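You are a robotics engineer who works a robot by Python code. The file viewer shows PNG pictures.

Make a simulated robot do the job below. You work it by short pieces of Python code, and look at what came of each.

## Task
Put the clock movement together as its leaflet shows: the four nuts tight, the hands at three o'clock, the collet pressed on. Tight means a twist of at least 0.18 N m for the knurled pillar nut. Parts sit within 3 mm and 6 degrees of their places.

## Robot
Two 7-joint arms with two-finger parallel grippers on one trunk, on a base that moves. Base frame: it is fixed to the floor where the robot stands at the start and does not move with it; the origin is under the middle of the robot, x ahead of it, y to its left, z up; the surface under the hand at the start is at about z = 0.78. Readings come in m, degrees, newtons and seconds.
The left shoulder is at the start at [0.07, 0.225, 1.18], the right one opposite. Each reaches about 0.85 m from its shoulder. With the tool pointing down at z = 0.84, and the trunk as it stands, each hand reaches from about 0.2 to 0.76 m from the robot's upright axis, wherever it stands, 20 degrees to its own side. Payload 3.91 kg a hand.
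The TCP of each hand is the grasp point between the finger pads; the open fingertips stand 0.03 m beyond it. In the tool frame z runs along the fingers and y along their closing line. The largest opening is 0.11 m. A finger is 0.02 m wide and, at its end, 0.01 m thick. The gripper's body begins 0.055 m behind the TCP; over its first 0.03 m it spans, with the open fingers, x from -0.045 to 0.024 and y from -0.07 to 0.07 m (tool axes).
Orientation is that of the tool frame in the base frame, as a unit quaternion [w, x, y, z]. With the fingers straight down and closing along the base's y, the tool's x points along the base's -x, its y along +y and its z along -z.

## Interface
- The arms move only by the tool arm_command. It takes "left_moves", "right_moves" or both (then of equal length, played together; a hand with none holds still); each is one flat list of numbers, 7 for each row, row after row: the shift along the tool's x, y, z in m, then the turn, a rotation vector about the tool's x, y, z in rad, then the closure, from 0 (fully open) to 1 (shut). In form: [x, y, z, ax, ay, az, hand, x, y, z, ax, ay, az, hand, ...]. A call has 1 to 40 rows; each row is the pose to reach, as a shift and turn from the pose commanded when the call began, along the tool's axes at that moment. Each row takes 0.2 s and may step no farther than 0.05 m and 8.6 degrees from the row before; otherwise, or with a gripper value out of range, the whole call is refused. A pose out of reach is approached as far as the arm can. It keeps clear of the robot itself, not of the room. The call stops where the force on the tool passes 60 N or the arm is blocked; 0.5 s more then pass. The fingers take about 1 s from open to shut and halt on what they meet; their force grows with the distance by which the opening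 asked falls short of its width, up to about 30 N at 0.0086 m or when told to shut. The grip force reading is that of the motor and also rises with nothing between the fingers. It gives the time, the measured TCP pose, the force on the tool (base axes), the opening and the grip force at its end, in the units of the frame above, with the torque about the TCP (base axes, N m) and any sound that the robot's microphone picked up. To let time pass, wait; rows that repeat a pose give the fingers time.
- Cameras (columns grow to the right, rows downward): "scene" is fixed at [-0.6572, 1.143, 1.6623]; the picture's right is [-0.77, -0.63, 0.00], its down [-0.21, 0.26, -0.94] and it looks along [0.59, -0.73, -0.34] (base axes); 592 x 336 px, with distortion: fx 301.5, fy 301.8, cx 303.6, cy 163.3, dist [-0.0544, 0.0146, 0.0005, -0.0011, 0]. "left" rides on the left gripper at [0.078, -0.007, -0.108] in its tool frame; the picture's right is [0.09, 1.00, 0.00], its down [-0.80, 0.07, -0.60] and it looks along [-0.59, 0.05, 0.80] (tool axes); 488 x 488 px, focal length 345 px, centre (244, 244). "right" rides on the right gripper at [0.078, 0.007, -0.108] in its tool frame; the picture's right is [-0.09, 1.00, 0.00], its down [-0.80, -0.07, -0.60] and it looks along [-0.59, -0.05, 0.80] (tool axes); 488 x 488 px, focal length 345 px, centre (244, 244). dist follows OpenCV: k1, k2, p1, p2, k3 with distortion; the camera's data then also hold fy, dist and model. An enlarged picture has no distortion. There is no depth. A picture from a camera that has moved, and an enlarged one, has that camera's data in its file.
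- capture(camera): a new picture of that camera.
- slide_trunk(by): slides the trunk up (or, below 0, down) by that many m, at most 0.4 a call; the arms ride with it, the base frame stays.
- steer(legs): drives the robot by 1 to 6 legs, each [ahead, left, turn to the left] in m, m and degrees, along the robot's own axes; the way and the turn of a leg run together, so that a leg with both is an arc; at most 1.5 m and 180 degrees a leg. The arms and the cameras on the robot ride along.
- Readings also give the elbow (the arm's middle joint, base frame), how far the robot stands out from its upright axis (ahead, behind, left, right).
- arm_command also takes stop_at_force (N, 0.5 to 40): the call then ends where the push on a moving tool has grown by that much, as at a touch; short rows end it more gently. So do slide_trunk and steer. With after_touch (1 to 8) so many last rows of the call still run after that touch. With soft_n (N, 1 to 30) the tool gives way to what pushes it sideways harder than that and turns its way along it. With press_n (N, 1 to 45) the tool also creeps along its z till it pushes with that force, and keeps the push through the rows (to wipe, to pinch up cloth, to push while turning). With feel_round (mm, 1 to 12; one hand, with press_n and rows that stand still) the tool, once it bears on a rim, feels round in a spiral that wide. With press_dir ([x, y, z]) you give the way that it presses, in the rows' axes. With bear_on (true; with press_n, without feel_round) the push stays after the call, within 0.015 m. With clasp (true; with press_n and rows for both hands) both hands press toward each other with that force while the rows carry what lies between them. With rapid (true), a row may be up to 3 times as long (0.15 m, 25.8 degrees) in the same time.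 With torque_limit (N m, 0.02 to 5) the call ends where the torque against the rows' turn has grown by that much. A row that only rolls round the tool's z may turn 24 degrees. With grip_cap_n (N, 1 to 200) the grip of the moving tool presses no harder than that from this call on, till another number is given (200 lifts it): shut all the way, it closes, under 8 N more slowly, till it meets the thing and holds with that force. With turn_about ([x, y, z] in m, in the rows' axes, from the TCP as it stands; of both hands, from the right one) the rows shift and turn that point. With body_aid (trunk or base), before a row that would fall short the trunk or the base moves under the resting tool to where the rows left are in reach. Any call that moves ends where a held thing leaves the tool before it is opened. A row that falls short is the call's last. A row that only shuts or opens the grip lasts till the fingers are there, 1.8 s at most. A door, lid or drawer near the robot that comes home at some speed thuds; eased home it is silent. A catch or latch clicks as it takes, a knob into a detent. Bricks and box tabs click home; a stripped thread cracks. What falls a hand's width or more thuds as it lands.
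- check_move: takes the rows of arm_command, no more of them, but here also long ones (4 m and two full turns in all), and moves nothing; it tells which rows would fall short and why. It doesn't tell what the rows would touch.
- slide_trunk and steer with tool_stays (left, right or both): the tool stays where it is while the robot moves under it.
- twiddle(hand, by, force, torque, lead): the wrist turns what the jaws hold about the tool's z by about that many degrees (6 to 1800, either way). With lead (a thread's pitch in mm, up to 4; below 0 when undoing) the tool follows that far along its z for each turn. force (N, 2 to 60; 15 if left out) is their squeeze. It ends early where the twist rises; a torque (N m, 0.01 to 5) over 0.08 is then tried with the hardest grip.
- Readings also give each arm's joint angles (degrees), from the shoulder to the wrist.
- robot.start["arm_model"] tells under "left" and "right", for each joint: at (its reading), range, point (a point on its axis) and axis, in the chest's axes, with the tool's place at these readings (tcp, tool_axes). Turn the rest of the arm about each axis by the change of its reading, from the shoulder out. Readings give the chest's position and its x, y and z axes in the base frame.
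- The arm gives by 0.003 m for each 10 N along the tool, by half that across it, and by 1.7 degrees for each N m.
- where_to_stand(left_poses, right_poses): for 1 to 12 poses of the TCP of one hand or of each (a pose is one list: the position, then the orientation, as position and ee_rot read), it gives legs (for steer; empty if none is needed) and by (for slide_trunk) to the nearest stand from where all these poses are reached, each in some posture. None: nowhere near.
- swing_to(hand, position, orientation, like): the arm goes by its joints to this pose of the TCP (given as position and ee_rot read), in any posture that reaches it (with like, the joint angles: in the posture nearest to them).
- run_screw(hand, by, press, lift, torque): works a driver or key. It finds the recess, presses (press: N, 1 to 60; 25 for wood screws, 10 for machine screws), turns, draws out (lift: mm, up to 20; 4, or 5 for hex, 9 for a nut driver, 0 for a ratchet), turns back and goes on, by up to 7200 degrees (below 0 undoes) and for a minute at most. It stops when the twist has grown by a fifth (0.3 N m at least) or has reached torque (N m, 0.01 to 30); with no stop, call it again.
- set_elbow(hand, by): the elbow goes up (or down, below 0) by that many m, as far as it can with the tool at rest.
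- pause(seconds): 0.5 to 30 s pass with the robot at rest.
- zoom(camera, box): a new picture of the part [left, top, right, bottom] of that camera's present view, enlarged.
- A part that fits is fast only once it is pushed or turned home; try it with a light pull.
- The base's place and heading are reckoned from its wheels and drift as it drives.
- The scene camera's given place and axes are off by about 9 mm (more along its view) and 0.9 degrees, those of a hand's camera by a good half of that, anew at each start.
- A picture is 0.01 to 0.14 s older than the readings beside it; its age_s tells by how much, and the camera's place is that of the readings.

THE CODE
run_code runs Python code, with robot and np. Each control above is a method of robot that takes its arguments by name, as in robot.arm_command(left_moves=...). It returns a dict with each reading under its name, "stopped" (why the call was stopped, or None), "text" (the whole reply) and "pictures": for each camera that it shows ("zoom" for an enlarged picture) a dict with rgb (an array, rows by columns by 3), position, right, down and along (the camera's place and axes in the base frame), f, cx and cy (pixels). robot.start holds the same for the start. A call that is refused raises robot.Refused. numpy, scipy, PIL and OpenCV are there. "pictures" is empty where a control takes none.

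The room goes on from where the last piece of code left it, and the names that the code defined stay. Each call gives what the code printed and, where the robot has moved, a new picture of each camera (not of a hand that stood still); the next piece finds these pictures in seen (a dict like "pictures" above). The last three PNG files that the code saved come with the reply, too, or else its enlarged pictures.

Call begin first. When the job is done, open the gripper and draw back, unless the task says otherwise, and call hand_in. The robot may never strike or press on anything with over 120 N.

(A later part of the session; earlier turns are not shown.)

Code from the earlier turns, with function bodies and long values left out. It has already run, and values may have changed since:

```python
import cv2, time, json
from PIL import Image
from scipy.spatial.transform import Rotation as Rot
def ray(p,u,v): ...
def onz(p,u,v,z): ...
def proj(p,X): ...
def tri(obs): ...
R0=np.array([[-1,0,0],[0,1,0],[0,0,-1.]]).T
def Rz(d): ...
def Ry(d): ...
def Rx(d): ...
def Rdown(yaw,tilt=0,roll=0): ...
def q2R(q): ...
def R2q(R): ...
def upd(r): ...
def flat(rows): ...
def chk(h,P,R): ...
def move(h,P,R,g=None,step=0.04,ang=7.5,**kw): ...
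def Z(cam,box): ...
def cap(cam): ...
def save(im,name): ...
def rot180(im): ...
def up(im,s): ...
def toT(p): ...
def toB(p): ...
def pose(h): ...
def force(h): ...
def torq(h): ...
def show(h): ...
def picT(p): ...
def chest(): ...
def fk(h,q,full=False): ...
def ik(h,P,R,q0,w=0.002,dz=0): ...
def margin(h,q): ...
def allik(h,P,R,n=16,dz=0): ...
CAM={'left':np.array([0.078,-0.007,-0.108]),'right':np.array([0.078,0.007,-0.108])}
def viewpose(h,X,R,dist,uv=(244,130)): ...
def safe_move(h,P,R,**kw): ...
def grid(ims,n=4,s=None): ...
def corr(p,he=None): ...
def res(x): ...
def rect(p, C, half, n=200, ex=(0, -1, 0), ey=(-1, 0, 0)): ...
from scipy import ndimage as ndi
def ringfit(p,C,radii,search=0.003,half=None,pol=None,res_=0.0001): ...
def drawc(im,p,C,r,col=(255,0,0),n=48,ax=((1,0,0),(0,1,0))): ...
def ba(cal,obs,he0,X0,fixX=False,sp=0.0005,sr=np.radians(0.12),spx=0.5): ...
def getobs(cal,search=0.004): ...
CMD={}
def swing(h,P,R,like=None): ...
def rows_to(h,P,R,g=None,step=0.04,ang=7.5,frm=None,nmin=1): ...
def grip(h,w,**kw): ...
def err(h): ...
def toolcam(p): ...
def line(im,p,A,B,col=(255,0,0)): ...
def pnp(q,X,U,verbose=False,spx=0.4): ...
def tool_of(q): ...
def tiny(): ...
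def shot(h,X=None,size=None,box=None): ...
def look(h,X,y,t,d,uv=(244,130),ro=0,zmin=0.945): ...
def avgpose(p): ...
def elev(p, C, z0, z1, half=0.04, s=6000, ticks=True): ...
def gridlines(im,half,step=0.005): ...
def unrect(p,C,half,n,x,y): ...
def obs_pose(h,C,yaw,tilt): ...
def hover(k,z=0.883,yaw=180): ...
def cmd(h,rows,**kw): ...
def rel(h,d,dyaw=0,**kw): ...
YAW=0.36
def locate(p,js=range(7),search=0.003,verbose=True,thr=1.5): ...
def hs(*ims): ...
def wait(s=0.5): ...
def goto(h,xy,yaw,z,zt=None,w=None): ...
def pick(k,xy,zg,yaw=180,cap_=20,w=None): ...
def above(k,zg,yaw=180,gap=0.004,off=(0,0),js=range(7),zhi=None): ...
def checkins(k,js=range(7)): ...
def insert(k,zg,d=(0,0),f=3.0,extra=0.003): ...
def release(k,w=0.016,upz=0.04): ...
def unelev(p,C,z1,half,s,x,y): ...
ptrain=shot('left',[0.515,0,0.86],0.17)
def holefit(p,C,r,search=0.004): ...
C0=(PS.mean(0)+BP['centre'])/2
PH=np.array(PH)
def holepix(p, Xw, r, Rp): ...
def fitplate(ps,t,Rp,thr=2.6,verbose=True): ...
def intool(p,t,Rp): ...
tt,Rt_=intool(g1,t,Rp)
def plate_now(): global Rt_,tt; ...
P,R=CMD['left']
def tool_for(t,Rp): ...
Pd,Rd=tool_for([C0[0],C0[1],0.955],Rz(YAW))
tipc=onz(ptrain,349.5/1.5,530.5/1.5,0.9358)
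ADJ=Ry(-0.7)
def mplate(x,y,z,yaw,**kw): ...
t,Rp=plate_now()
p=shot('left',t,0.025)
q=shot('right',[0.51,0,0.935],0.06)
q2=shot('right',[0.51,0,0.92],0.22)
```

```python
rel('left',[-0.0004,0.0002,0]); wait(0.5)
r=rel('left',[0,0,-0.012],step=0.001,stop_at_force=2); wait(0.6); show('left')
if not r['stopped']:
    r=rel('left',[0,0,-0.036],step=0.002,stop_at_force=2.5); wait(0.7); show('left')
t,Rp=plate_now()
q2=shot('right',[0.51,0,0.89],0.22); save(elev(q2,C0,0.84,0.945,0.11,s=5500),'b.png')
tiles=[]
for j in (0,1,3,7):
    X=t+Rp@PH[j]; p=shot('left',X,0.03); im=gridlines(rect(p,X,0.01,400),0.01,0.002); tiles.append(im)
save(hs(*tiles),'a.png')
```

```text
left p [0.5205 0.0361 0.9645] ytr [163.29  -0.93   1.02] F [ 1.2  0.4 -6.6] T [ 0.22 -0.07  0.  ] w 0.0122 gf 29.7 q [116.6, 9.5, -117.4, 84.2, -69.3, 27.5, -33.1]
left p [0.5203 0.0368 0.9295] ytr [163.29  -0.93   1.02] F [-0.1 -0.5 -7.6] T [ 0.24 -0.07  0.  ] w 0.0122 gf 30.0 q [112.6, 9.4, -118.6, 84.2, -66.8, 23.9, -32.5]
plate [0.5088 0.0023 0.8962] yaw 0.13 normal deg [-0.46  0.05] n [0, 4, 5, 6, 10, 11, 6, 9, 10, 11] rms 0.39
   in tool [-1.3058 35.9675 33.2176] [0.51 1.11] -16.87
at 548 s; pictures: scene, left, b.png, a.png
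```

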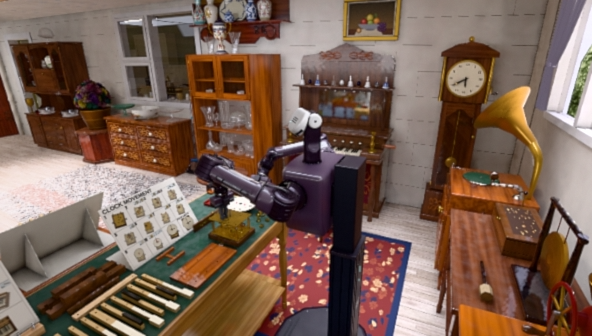

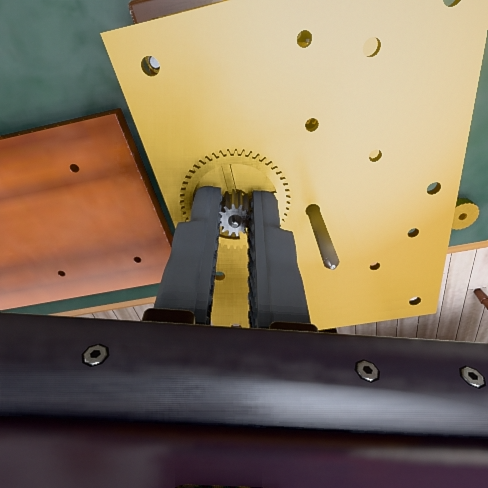

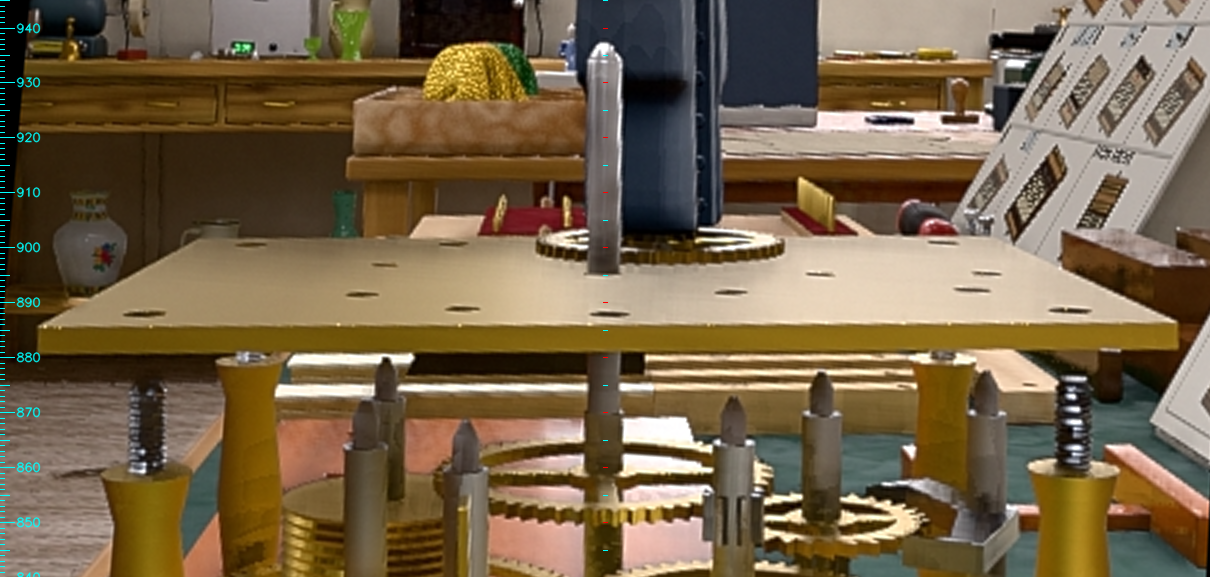

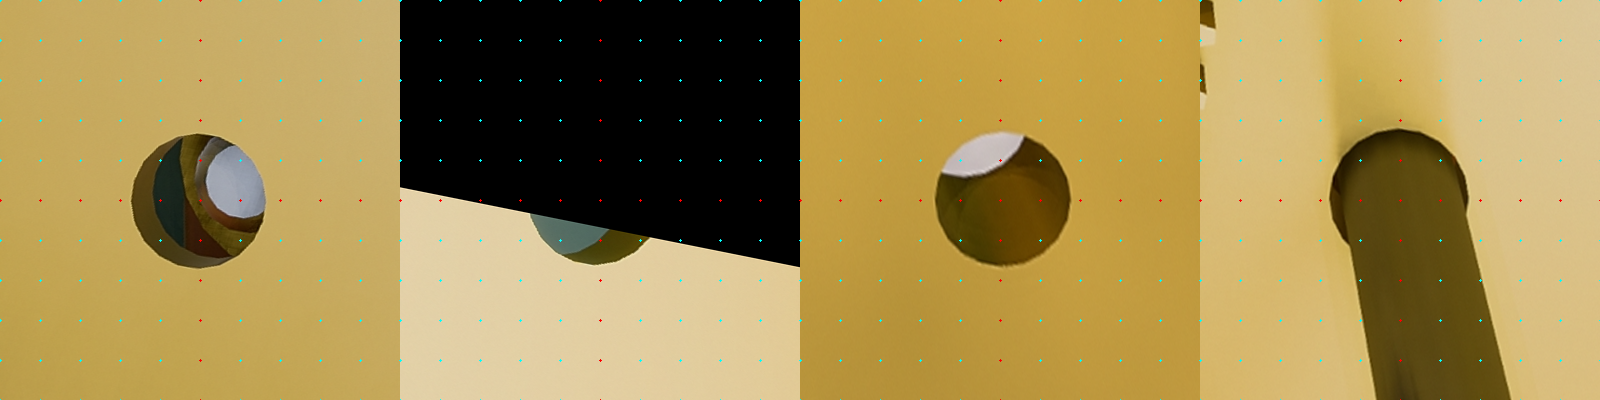

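```python
def turn_about_pt(h,pt,Rd_,d=(0,0,0),**kw):
    P,R=CMD[h]; pt=np.asarray(pt,float); return move(h,pt+Rd_@(P-pt)+np.array(d,float),Rd_@R,**kw)
turn_about_pt('left',t,Rz(0.25),(0.0002,0,0)); wait(0.6)
z0=CMD['left'][0][2]
r=rel('left',[0,0,-0.024],step=0.0008,stop_at_force=3.5); wait(0.7); show('left'); print('went',(z0-CMD['left'][0][2])*1000)
t,Rp=plate_now()
q2=shot('right',[0.51,0,0.88],0.22); save(elev(q2,C0,0.83,0.92,0.11,s=5500),'b.png')
```

```text
STOPPED: stopped in row 29 (left hand): the force on the tool changed by as much as was asked; the commanded pose now lies on the row's line, as far along as the tool go
left p [0.5204 0.0368 0.908 ] ytr [163.63  -0.92   0.68] F [ 0.3  0.2 -6.4] T [ 0.22 -0.05 -0.01] w 0.0121 gf 29.8 q [111.1, 8.5, -120.3, 83.7, -64.8, 22.7, -31.4]
went 18.87833218247725
plate [0.5092 0.0018 0.8749] yaw 0.15 normal deg [-0.26  0.12] n [4, 5, 6, 7, 10, 11, 12, 6, 9, 10, 11] rms 0.42
   in tool [-1.6352 36.135  33.5532] [0.75 0.69] -16.47
at 556 s; pictures: scene, left, b.png
```

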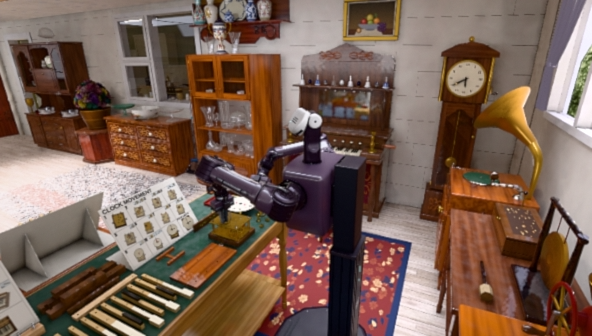

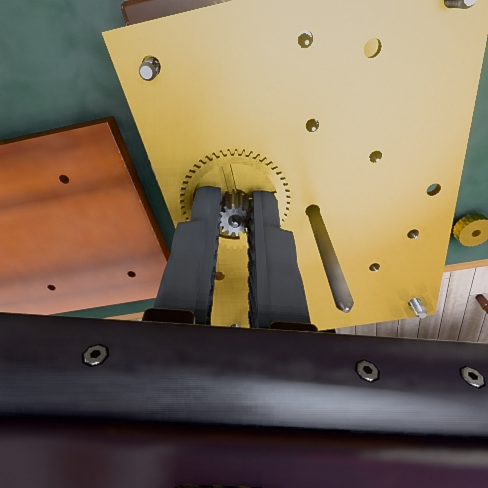

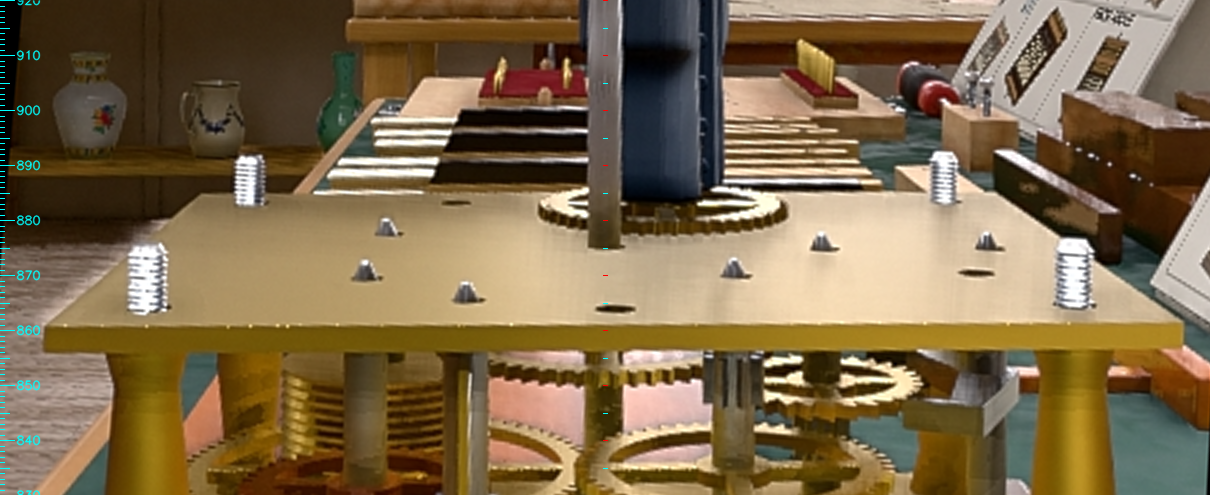

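```python
rel('left',[0,0,-0.0015],step=0.0005); wait(0.7); show('left')
grip('left',0.019); wait(0.7); show('left')
rel('left',[0,0,0.03],step=0.003,stop_at_force=3); rel('left',[0,0,0.05],step=0.01,stop_at_force=3); wait(0.5)
P,R=CMD['left']; move('left',[0.50,0.03,1.0],Rdown(180)); grip('left',0.11); wait(0.6)
p=shot('left',[0.51,0,0.876],0.2)
q2=shot('right',[0.51,0,0.88],0.22); save(elev(q2,C0,0.80,0.94,0.11,s=5500),'b.png')
save(gridlines(rect(p,[C0[0],C0[1],0.8755],0.1,800),0.1,0.01),'a.png')
```

```text
left p [0.521  0.0364 0.9082] ytr [163.63  -1.04   0.68] F [-1.4  0.5 -1.8] T [ 0.22 -0.05  0.02] w 0.0121 gf 30.7 q [111.0, 8.5, -120.3, 83.6, -64.8, 22.7, -31.4]
left p [0.5209 0.0364 0.9081] ytr [163.86  -0.81   0.79] F [0.4 0.3 0.3] T [ 0.01 -0.02  0.01] w 0.0187 gf 0.1 q [111.0, 8.6, -120.2, 83.6, -64.8, 22.7, -31.4]
at 569 s; pictures: scene, left, b.png, a.png
```

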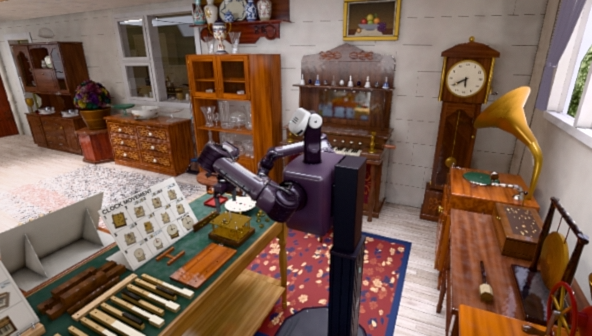

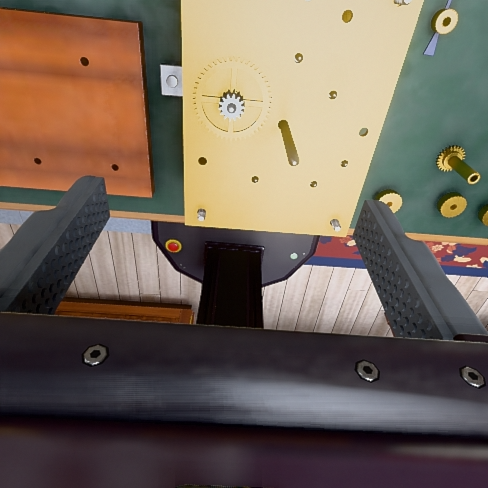

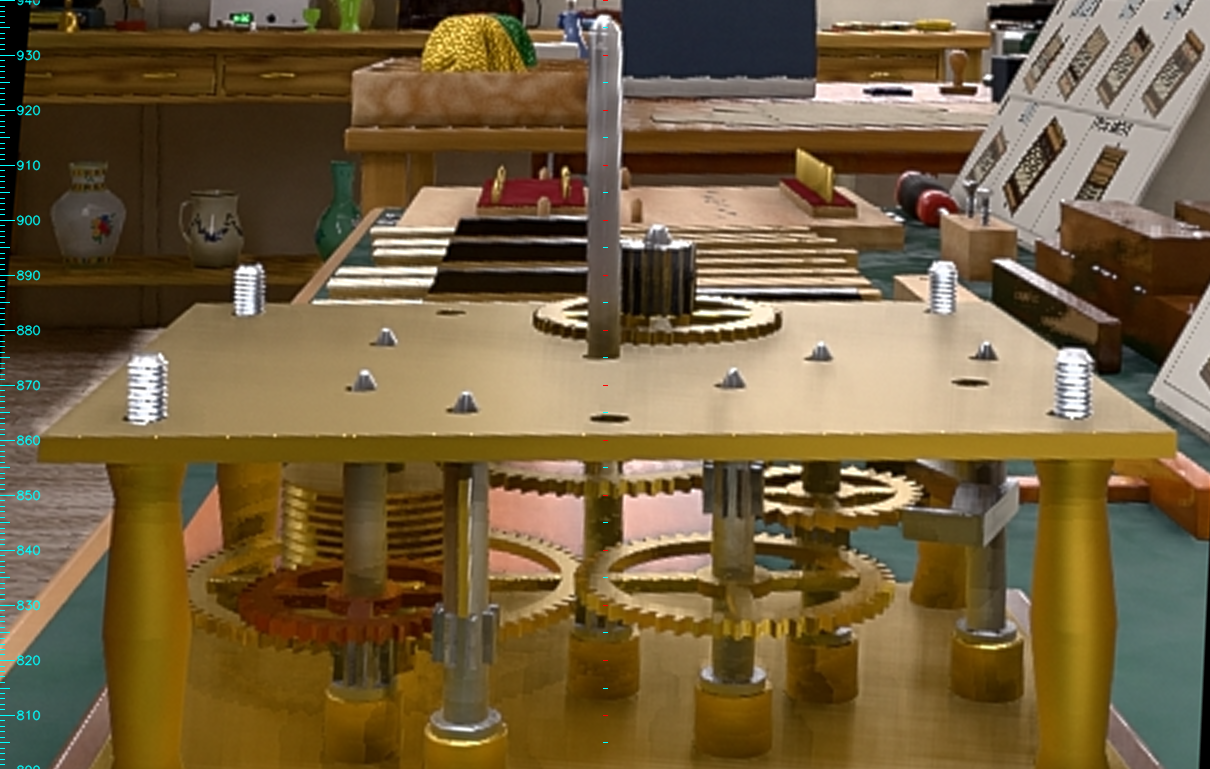

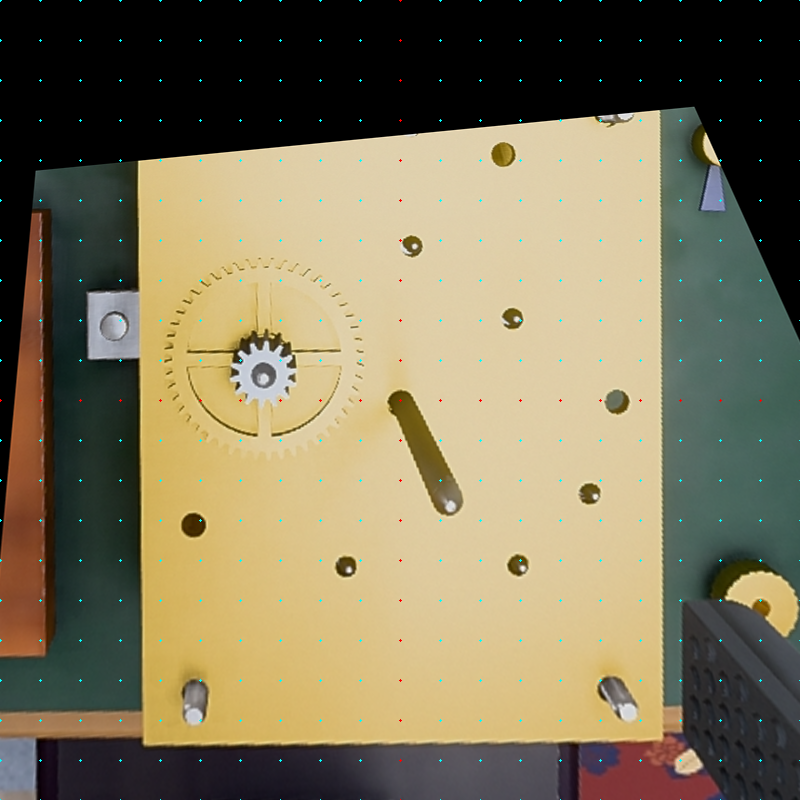

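```python
move('left',[0.49,0.18,1.03],Rdown(230))
for C,t_ in (([0.50,0.33,0.94],50),([0.52,0.31,0.95],45),([0.54,0.30,0.96],42)):
    R=Rdown(270,t_); print(C,chk('left',np.array(C)-R@CAM['left'],R)[:200])
obs_pose('left',[0.50,0.33,0.94],270,50); show('left')
move('right',[0.50,-0.23,1.0],Rdown(100,10)); 
RS=np.array([0.45,-0.23,0.79])
look('right',RS,180,-10,0.32,(244,130)); r1=shot('right',RS,0.26)
save(gridlines(rect(r1,RS,0.13,1040),0.13,0.01),'a.png')
```

```text
[0.5, 0.33, 0.94] every row is in reach
[0.52, 0.31, 0.95] every row is in reach
[0.54, 0.3, 0.96] every row is in reach
left p [0.508  0.1968 0.9286] ytr [-90.02  50.12  -0.19] F [-0.3  0.5 -0.1] T [-0.   -0.04  0.04] w 0.1097 gf 0.0 q [99.6, 62.0, -112.9, 96.0, -41.3, 41.8, 47.3]
at 579 s; pictures: scene, right, left, a.png
```

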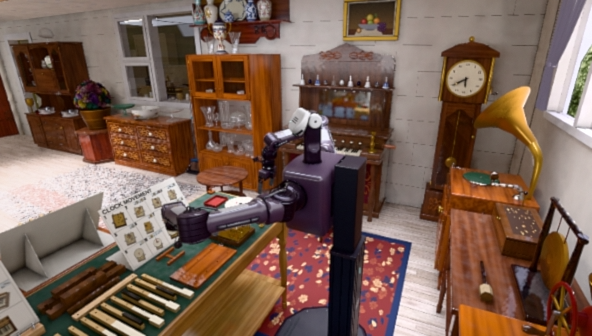

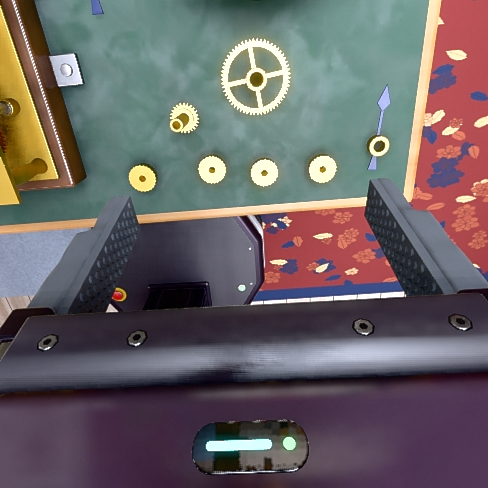

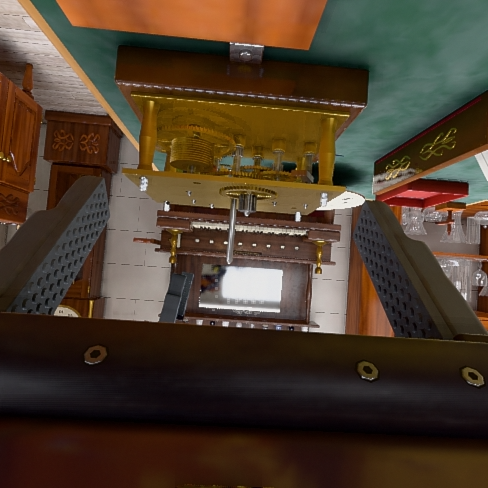

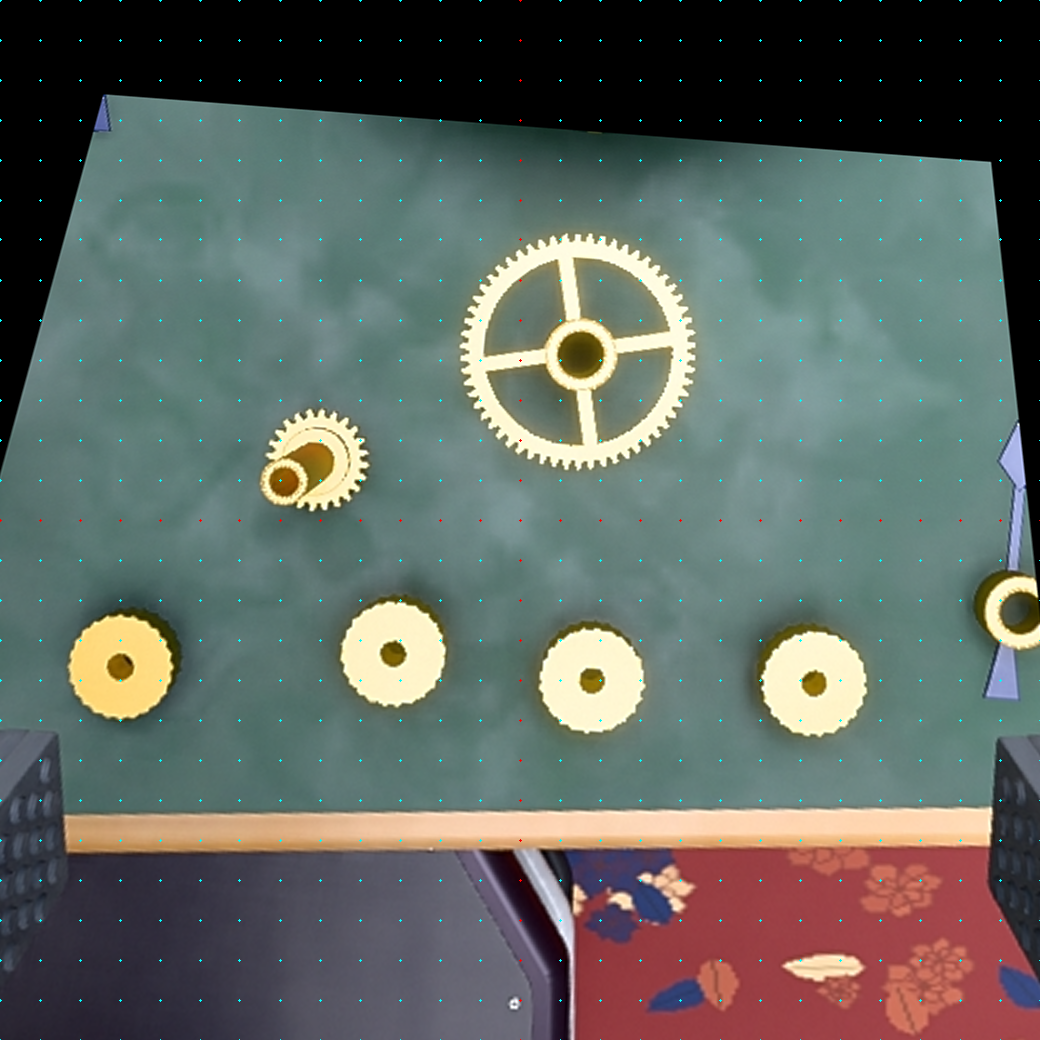

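```python
NU=[np.array(x) for x in([0.4135,-0.130,0.79],[0.4165,-0.1983,0.79],[0.410,-0.248,0.79],[0.4092,-0.3035,0.79])]
CP=np.array([0.465,-0.179,0.79]);HW=np.array([0.492,-0.2445,0.79]);HH=np.array([0.428,-0.354,0.79])
safe_move('right',[0.42,-0.36,1.0],Rdown(90,10))
for C,y,t_ in (([0.36,-0.50,0.90],70,50),([0.40,-0.52,0.90],80,50),([0.33,-0.46,0.90],55,50)):
    R=Rdown(y,t_); print(C,np.array(C)-R@CAM['right'],chk('right',np.array(C)-R@CAM['right'],R)[:200])
```

```text
[0.36, -0.5, 0.9] [ 0.4122 -0.3772  0.8893] every row is in reach
[0.4, -0.52, 0.9] [ 0.43   -0.39    0.8893] every row is in reach
[0.33, -0.46, 0.9] [ 0.4122 -0.3549  0.8893] every row is in reach
at 582 s; pictures: scene, right
```

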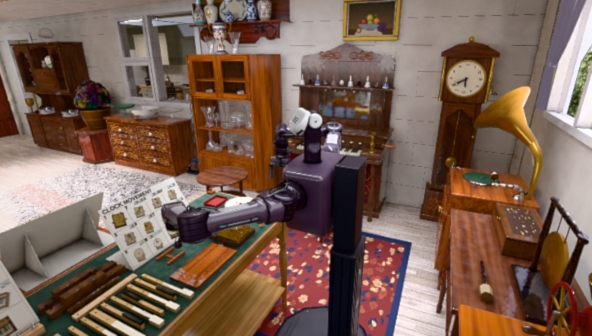

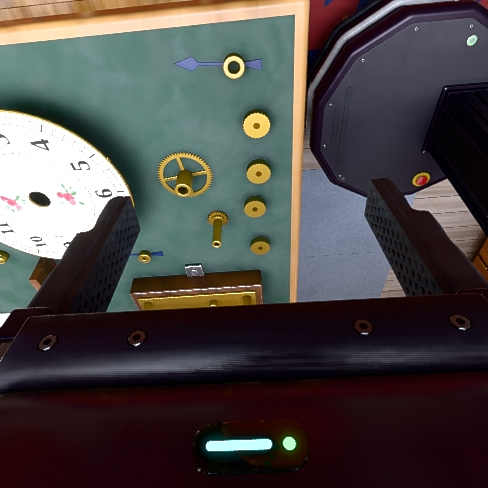

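```python
wait(0.5); r2={k:shot('right',X,0.08) for k,X in dict(hh=HH+[0.012,0,0],nut=NU[3],hw=HW,cp=CP+[0,0,0.01]).items()}
obs_pose('right',[0.345,-0.48,0.885],60,55); wait(0.6); show('right')
DL=np.array([0.62,-0.245,0.82])
r3={k:shot('right',X,0.08) for k,X in dict(hh=HH+[0.012,0,0],nut=NU[3],hw=HW+[0,0,0.005],cp=CP+[0,0,0.012]).items()}
r3['dial']=shot('right',DL-[0,0,0.02],0.2)
save(hs(*[elev(r3[k],X,0.765,0.835,0.03,s=7000) for k,X in dict(hh=HH,nut=NU[3],hw=HW,cp=CP).items()]),'a.png')
save(elev(r3['dial'],DL,0.75,0.86,0.1,s=5000),'b.png')
```

```text
right p [ 0.4186 -0.3682  0.8895] ytr [59.98 54.46  0.24] F [ 0.8 -0.2  0.2] T [-0.   -0.01 -0.02] w 0.1095 gf 0.1 q [110.7, 102.8, -128.8, 103.2, -40.9, 38.0, 39.9]
at 586 s; pictures: scene, right, a.png, b.png
```

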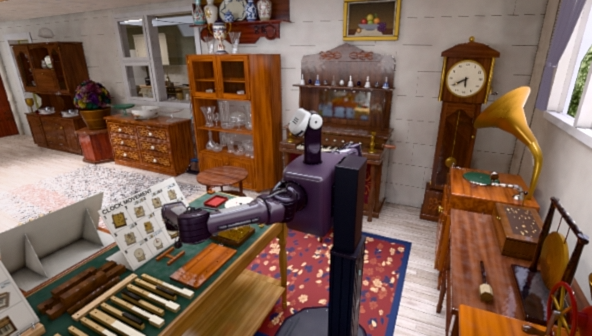

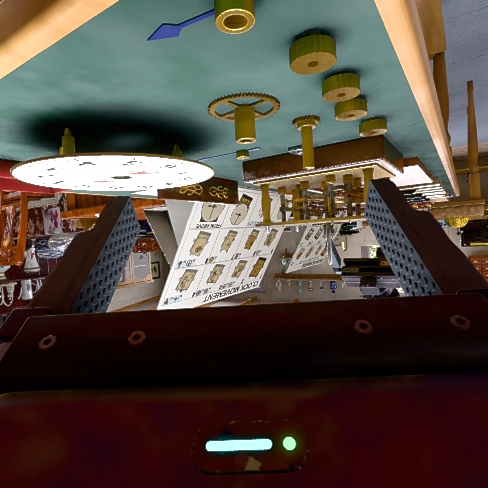

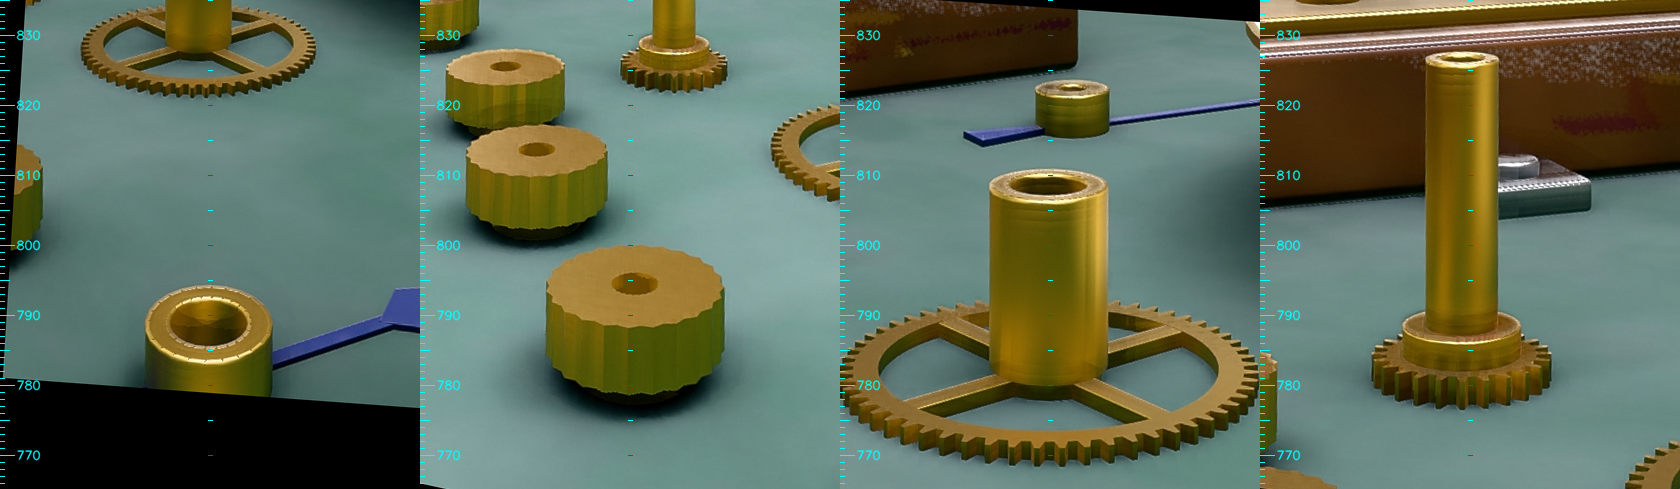

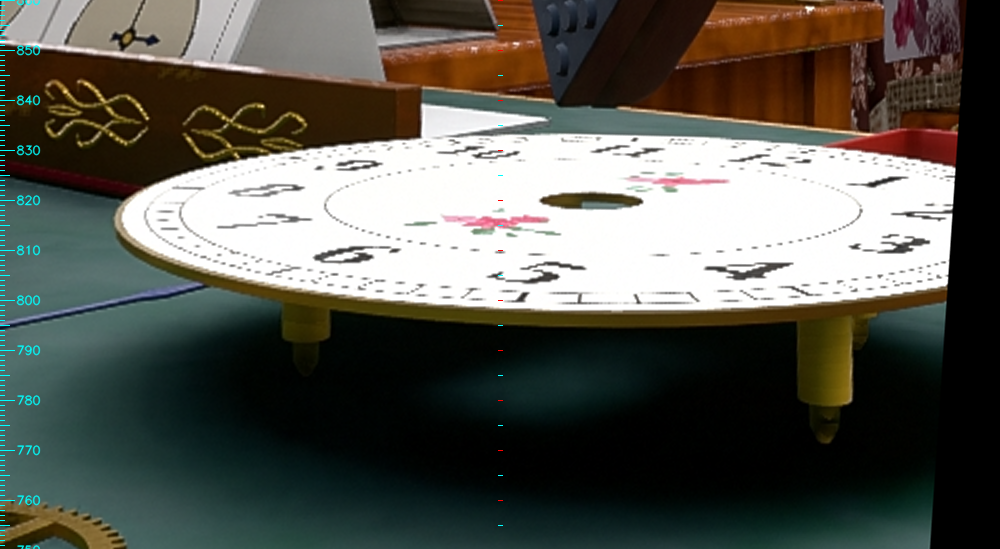

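```python
ZT=0.99
move('right',[0.42,-0.35,0.95],Rdown(75,20)); 
swing('right',[0.42,-0.25,0.95],Rdown(90))
ZN=0.7945
def nut_hover(i):
    N=NU[i]; goto('right',N,90,0.85,zt=0.95,w=0.040)
    C=np.array([N[0],N[1],ZN]); p=shot('right',C,0.045)
    X,sc=ringfit(p,C,[0.003],0.004,pol=[1]); print('nut',X,(X-C)*1000,sc)
    im=p['rgb'].copy(); drawc(im,p,X,0.003); drawc(im,p,X,0.013); save(im,'a.png'); return X
X=nut_hover(0); show('right')
```

```text
nut [ 0.4095 -0.1314  0.7945] [-4.  -1.4  0. ] 0.4872259016411537
right p [ 0.4127 -0.1314  0.8509] ytr [89.79  0.02  0.16] F [-0.2 -0.5  0.1] T [ 0.02 -0.01  0.02] w 0.0395 gf 0.0 q [110.1, 34.1, -126.2, 115.0, -60.1, 5.2, 77.2]
at 595 s; pictures: scene, right, a.png
```

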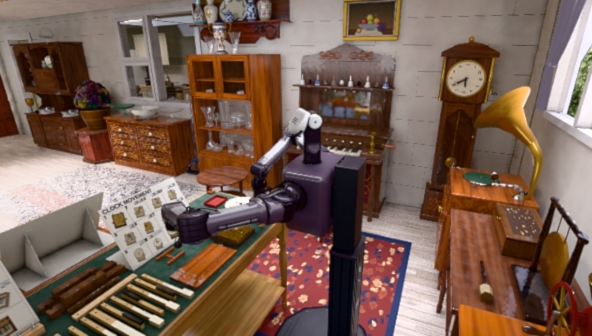

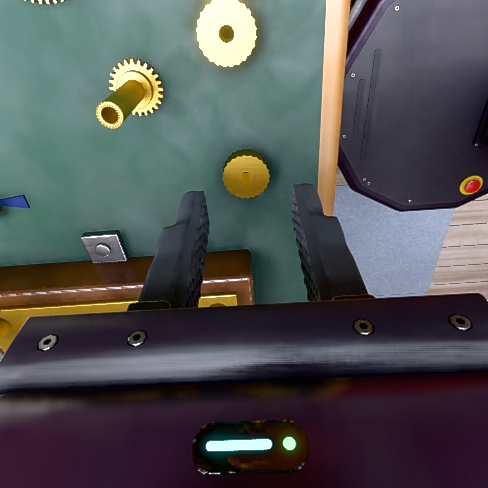

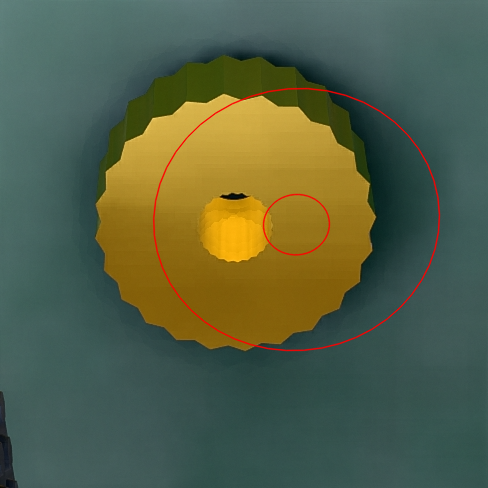

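```python
def ring2(p,C,radii,pol,search=0.004,res_=0.00015,sig=2.0,ch=(1,0.3,-0.6),sat=3.0,ex=(0,-1,0),ey=(-1,0,0),arc=None):
    half=max(radii)+search+0.0015; n=int(2*half/res_)//2*2+1; half=n*res_/2
    im=rect(p,C,half,n,ex,ey).astype(np.float32); g=ndi.gaussian_filter(im@np.array(ch,np.float32),sig); gx=ndi.sobel(g,1)/8;gy=ndi.sobel(g,0)/8
    mag=np.hypot(gx,gy)+1e-6; k=np.minimum(mag,sat)/mag; gx*=k;gy*=k
    th=np.linspace(0,2*np.pi,120,endpoint=False); m=int(search/res_); S=np.zeros((2*m+1,2*m+1))
    for r,po in zip(radii,pol):
        for t in th:
            c,s_=np.cos(t),np.sin(t); gr=cv2.warpAffine(gx*c+gy*s_,np.float32([[1,0,n//2+r/res_*c-m],[0,1,n//2+r/res_*s_-m]]),(2*m+1,2*m+1),flags=cv2.INTER_LINEAR|cv2.WARP_INVERSE_MAP)
            S+=np.abs(gr) if po==0 else gr*po
    S=ndi.gaussian_filter(S,1.0)/len(th)/len(radii); j,i=np.unravel_index(S.argmax(),S.shape)
    return np.asarray(C)+np.array(ex)*(i-m)*res_+np.array(ey)*(j-m)*res_,S.max()
def nut_find(C,h='right'):
    p=shot(h,C,0.045); X,sc=ring2(p,C,[0.0126],[-1],0.005); print('nut',X,(X-C)*1000,round(sc,2))
    im=p['rgb'].copy(); drawc(im,p,X,0.0034); drawc(im,p,X,0.0126); return X,im
X,im=nut_find(np.array([NU[0][0],NU[0][1],ZN])); save(im,'a.png')
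```

```text
nut [ 0.4151 -0.1317  0.7945] [ 1.65 -1.65  0.  ] 2.88
at 595 s; pictures: a.png
```

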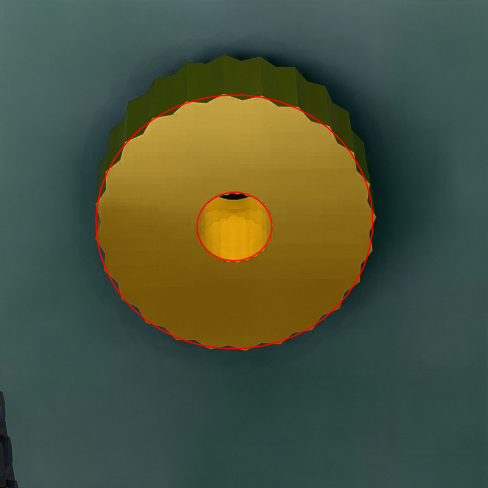

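```python
ZGN=0.8145
def nut_pick(X):
    move('right',[X[0],X[1],0.84],Rdown(90),step=0.01)
    r=move('right',[X[0],X[1],ZGN],Rdown(90),step=0.004,stop_at_force=3); wait(0.6); assert not r['stopped']
    X2,im0=nut_find(np.array([X[0],X[1],ZN])); d=X2-shot('right',box=[200,200,260,260])['tool'][0]; print('rel',d*1000)
    grip('right',0.0,grip_cap_n=20); wait(0.6); show('right')
    rel('right',[0,0,0.03],step=0.005); wait(0.6); show('right')
    return nut_intool(im0)
def nut_intool(im0=None):
    P,R=pose('right'); p=shot('right',P+R@[0,0,0.02],0.045); t=toolcam(p)
    Xt,sc=ring2(t,np.array([0,0,ZGN-ZN]),[0.0126],[-1],0.004,ex=(0,1,0),ey=(-1,0,0)); print('in tool',Xt*1000,round(sc,2))
    im=p['rgb'].copy(); drawc(im,t,Xt,0.0034); drawc(im,t,Xt,0.0126); save(im if im0 is None else hs(im0,im),'a.png'); return Xt
Xt=nut_pick(X)
ZT=0.99
tiles=[]
T0=np.array([0.4383,-0.0511])
goto('right',T0,90,0.945,zt=0.96)
for y in (90,180,270):
    move('right',[T0[0],T0[1],0.945],Rdown(y),ang=8); wait(0.7)
    q=shot('left',[T0[0],T0[1],0.91],0.08); tiles.append(elev(q,T0.tolist()+[0],0.87,0.945,0.03,s=8000)); show('right')
save(hs(*tiles),'b.png')
```

```text
nut [ 0.4142 -0.1308  0.7945] [-0.9  0.9  0. ] 2.89
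rel [ -0.9532   1.1165 -19.977 ]
right p [ 0.4156 -0.1328  0.8146] ytr [90.11 -0.    0.  ] F [-0.5 -0.6 -0.5] T [ 0.04 -0.01 -0.02] w 0.0253 gf 17.0 q [105.6, 32.2, -128.8, 111.7, -56.2, 1.7, 75.4]
right p [ 0.4148 -0.1323  0.8439] ytr [90.11 -0.    0.  ] F [-1.3  0.2 -0.4] T [ 0.01 -0.04  0.03] w 0.0253 gf 16.9 q [109.1, 34.0, -126.7, 114.3, -59.5, 4.3, 76.3]
in tool [-1.8 -0.6 20. ] 2.57
right p [ 0.4389 -0.0513  0.9436] ytr [90.11 -0.    0.  ] F [ 0.5 -0.7 -1.5] T [-0.02 -0.   -0.01] w 0.0253 gf 17.3 q [117.8, 22.2, -115.9, 108.0, -67.1, 19.8, 84.0]
right p [ 0.4389 -0.0502  0.9462] ytr [-179.94    0.24    0.08] F [ 0.8  0.3 -0.8] T [ 0.05 -0.    0.04] w 0.0253 gf 17.5 q [128.0, 17.2, -127.4, 109.8, -54.2, 26.0, -0.9]
right p [ 0.438  -0.0515  0.9457] ytr [-90.05  -0.02  -0.16] F [ 0.3  0.1 -0.7] T [-0.   -0.04  0.05] w 0.0253 gf 16.9 q [131.1, 14.9, -131.7, 110.5, -48.6, 27.5, -88.7]
at 615 s; pictures: scene, right, a.png, b.png
```

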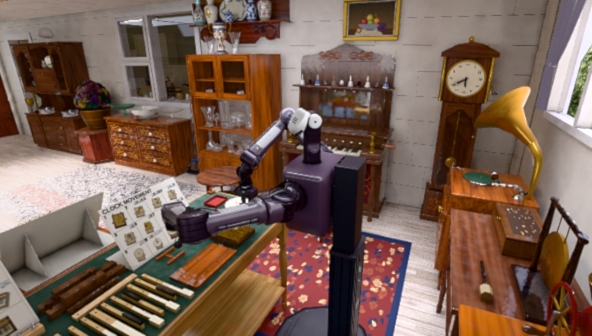

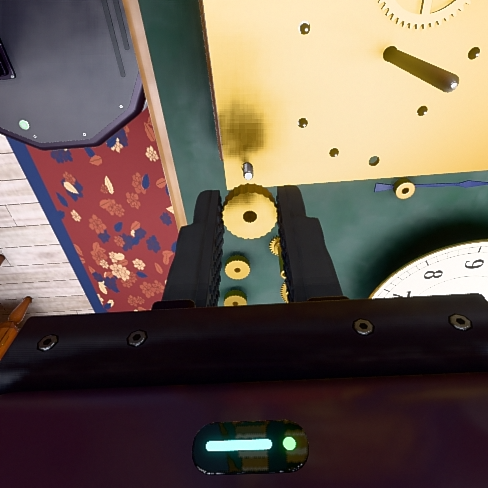

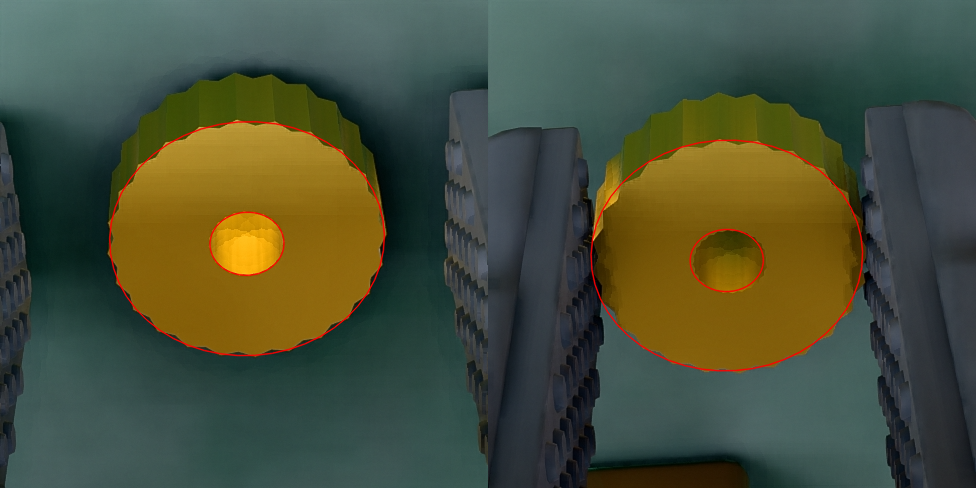

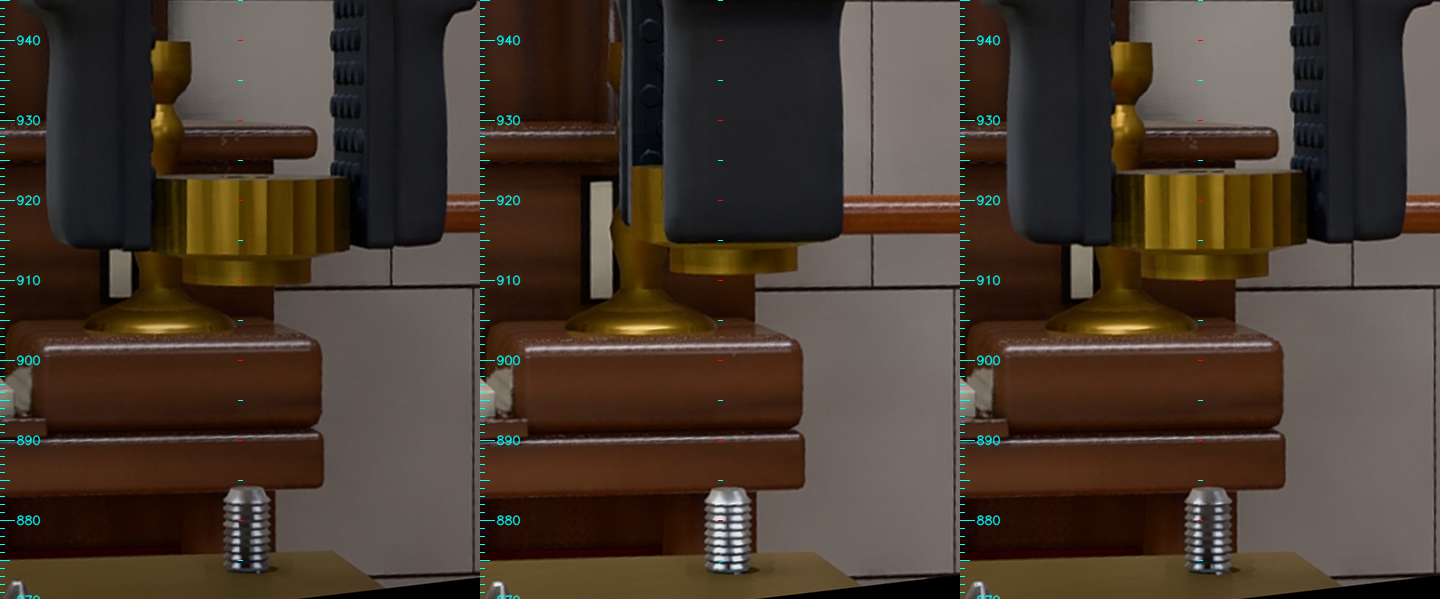

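```python
ST_TOP=np.array([C0+Rz(YAW)@PH[j]+[0,0,0.8858] for j in range(4)]); print(ST_TOP)
def stud_find(j):
    C=ST_TOP[j]; p=shot('right',C,0.03); X,sc=ring2(p,C,[0.0019],[-1],0.0025,res_=0.00006,sig=2,ch=(0,0,1))
    im=p['rgb'].copy(); drawc(im,p,X,0.0019); P,R=p['tool']; return X,R.T@(X-P),sc,im
def nut_align(j,Xt,yaw=330,z=0.938):
    S=ST_TOP[j]; R=Rdown(yaw); o=R@(Xt+[0.0012,0.0006,0]); 
    P,Rc=CMD['right']
    if np.linalg.norm(P[:2]-S[:2])>0.02: goto('right',S[:2]-o[:2],180,0.99,zt=0.99)
    safe_move('right',[S[0]-o[0],S[1]-o[1],max(0.95,CMD['right'][0][2])],R,ang=8)
    move('right',[S[0]-o[0],S[1]-o[1],z],R,step=0.008); wait(0.7)
    for it in range(2):
        X,xt,sc,im=stud_find(j); d=R@((xt-Xt)*[1,1,0]); print('stud',X,'offset',(d*1000).round(2),round(sc,2))
        if it==0 and np.linalg.norm(d)>0.0004 and np.linalg.norm(d)<0.004: rel('right',d*0.8); wait(0.8)
    q=shot('left',[S[0],S[1],0.895],0.06); save(hs(im,elev(q,S,0.87,0.925,0.025,s=9000)),'a.png'); show('right')
Xt=nut_intool()
nut_align(3,Xt)
```

```text
[[ 0.5814  0.0542  0.8858]
 [ 0.5821 -0.0498  0.8858]
 [ 0.4374  0.0533  0.8858]
 [ 0.4381 -0.0507  0.8858]]
in tool [-2.1  -0.15 20.  ] 2.79
stud [ 0.4383 -0.0521  0.8858] offset [-0.86 -0.54  0.  ] 1.48
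stud [ 0.4358 -0.0509  0.8858] offset [-2.46  1.    0.  ] 1.14
right p [ 0.4364 -0.051   0.9382] ytr [-30.29  -0.23  -0.03] F [ 0.2  0.1 -0.7] T [0.02 0.   0.  ] w 0.0253 gf 17.0 q [132.3, 13.0, -134.2, 111.0, -44.9, 27.7, -146.7]
at 619 s; pictures: scene, right, a.png
```

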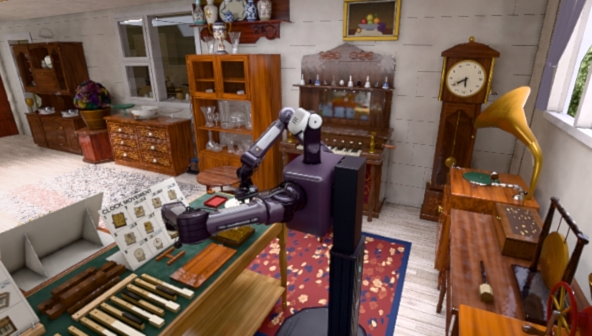

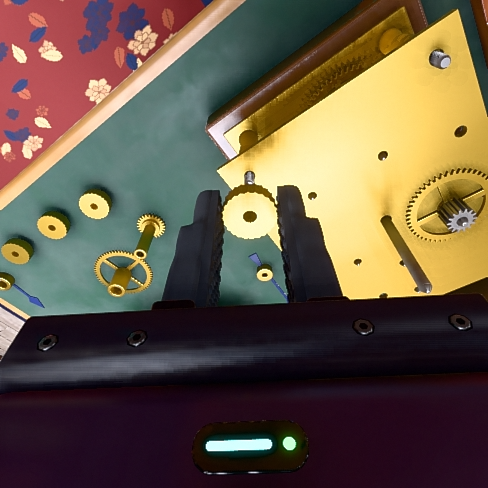

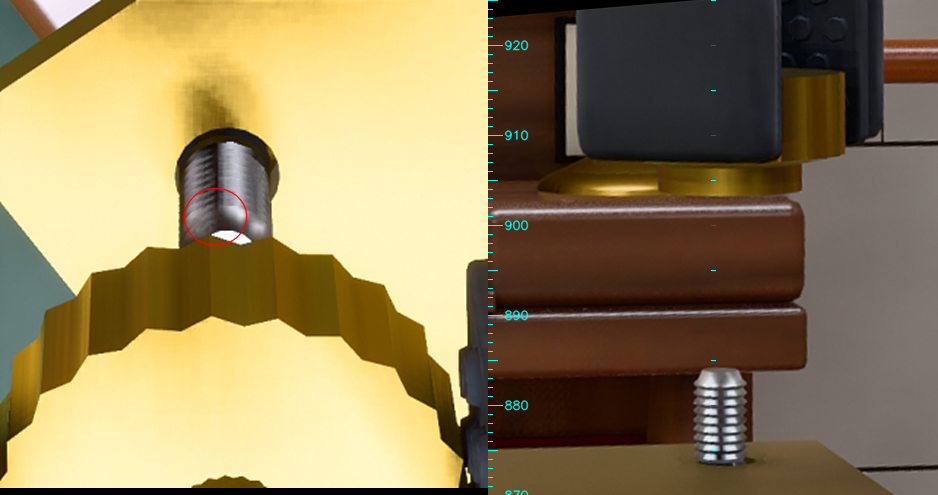

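```python
nut_align(3,Xt,z=0.949)
```

```text
stud [ 0.4376 -0.0514  0.8858] offset [-0.75  0.4   0.  ] 2.99
stud [ 0.4385 -0.0515  0.8858] offset [0.24 0.12 0.  ] 2.98
right p [ 0.4369 -0.0506  0.9488] ytr [-30.17  -0.21  -0.14] F [-0.5 -0.6  0.2] T [-0.01 -0.02  0.  ] w 0.0253 gf 16.8 q [133.6, 13.5, -133.7, 111.2, -45.6, 29.1, -146.9]
at 622 s; pictures: scene, right, a.png
```

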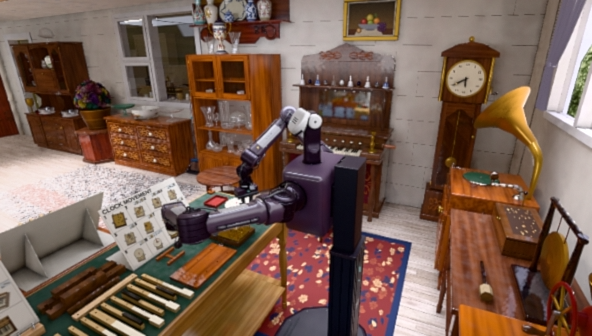

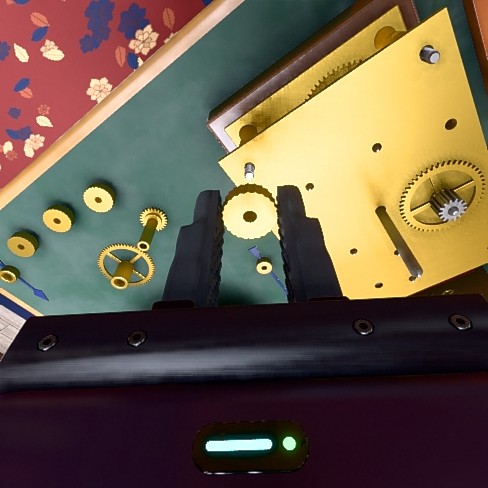

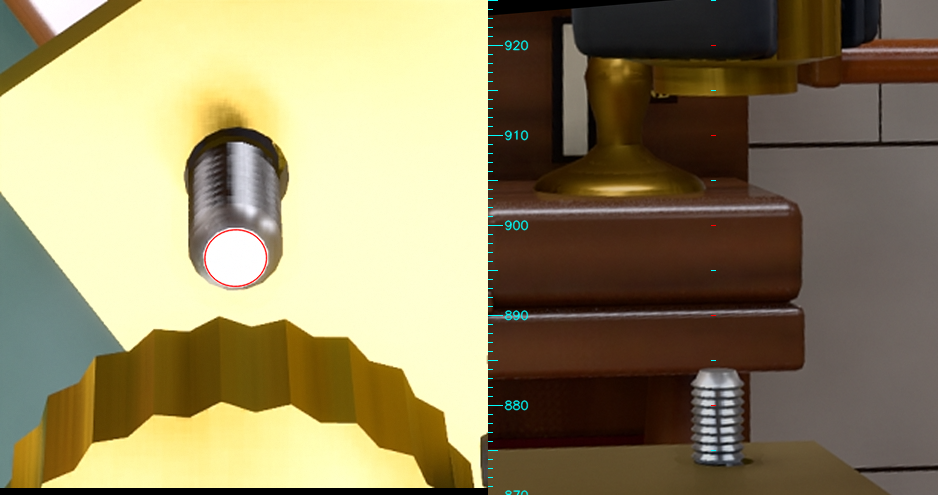

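```python
S=ST_TOP[3]
rel('right',[0.0006,0.0001,0]); P,R=CMD['right']
move('right',[P[0],P[1],0.921],R,step=0.003,stop_at_force=3); wait(0.8)
q=shot('left',[S[0],S[1],0.885],0.06); e1=elev(q,S,0.87,0.91,0.025,s=10000)
r=rel('right',[0,0,-0.009],step=0.0007,stop_at_force=3); wait(0.7); show('right'); print(CMD['right'][0])
q=shot('left',[S[0],S[1],0.885],0.06); e2=elev(q,S,0.87,0.91,0.025,s=10000)
save(hs(e1,e2),'a.png'); Xt=nut_intool(); save(hs(e1,e2,np.array(Image.open('a.png'))),'a.png')
```

```text
STOPPED: stopped in row 5 (right hand): the force on the tool changed by as much as was asked; the commanded pose now lies on the row's line, as far along as the tool go
right p [ 0.4375 -0.0486  0.9185] ytr [-30.17  -0.2   -0.26] F [-0.1 -0.2  1.1] T [-0.01  0.02  0.02] w 0.0253 gf 17.6 q [129.5, 12.0, -135.0, 110.2, -44.1, 25.2, -146.5]
[ 0.4371 -0.0503  0.9185]
in tool [-2.4  0.  20. ] 2.1
at 629 s; pictures: scene, right, a.png
```

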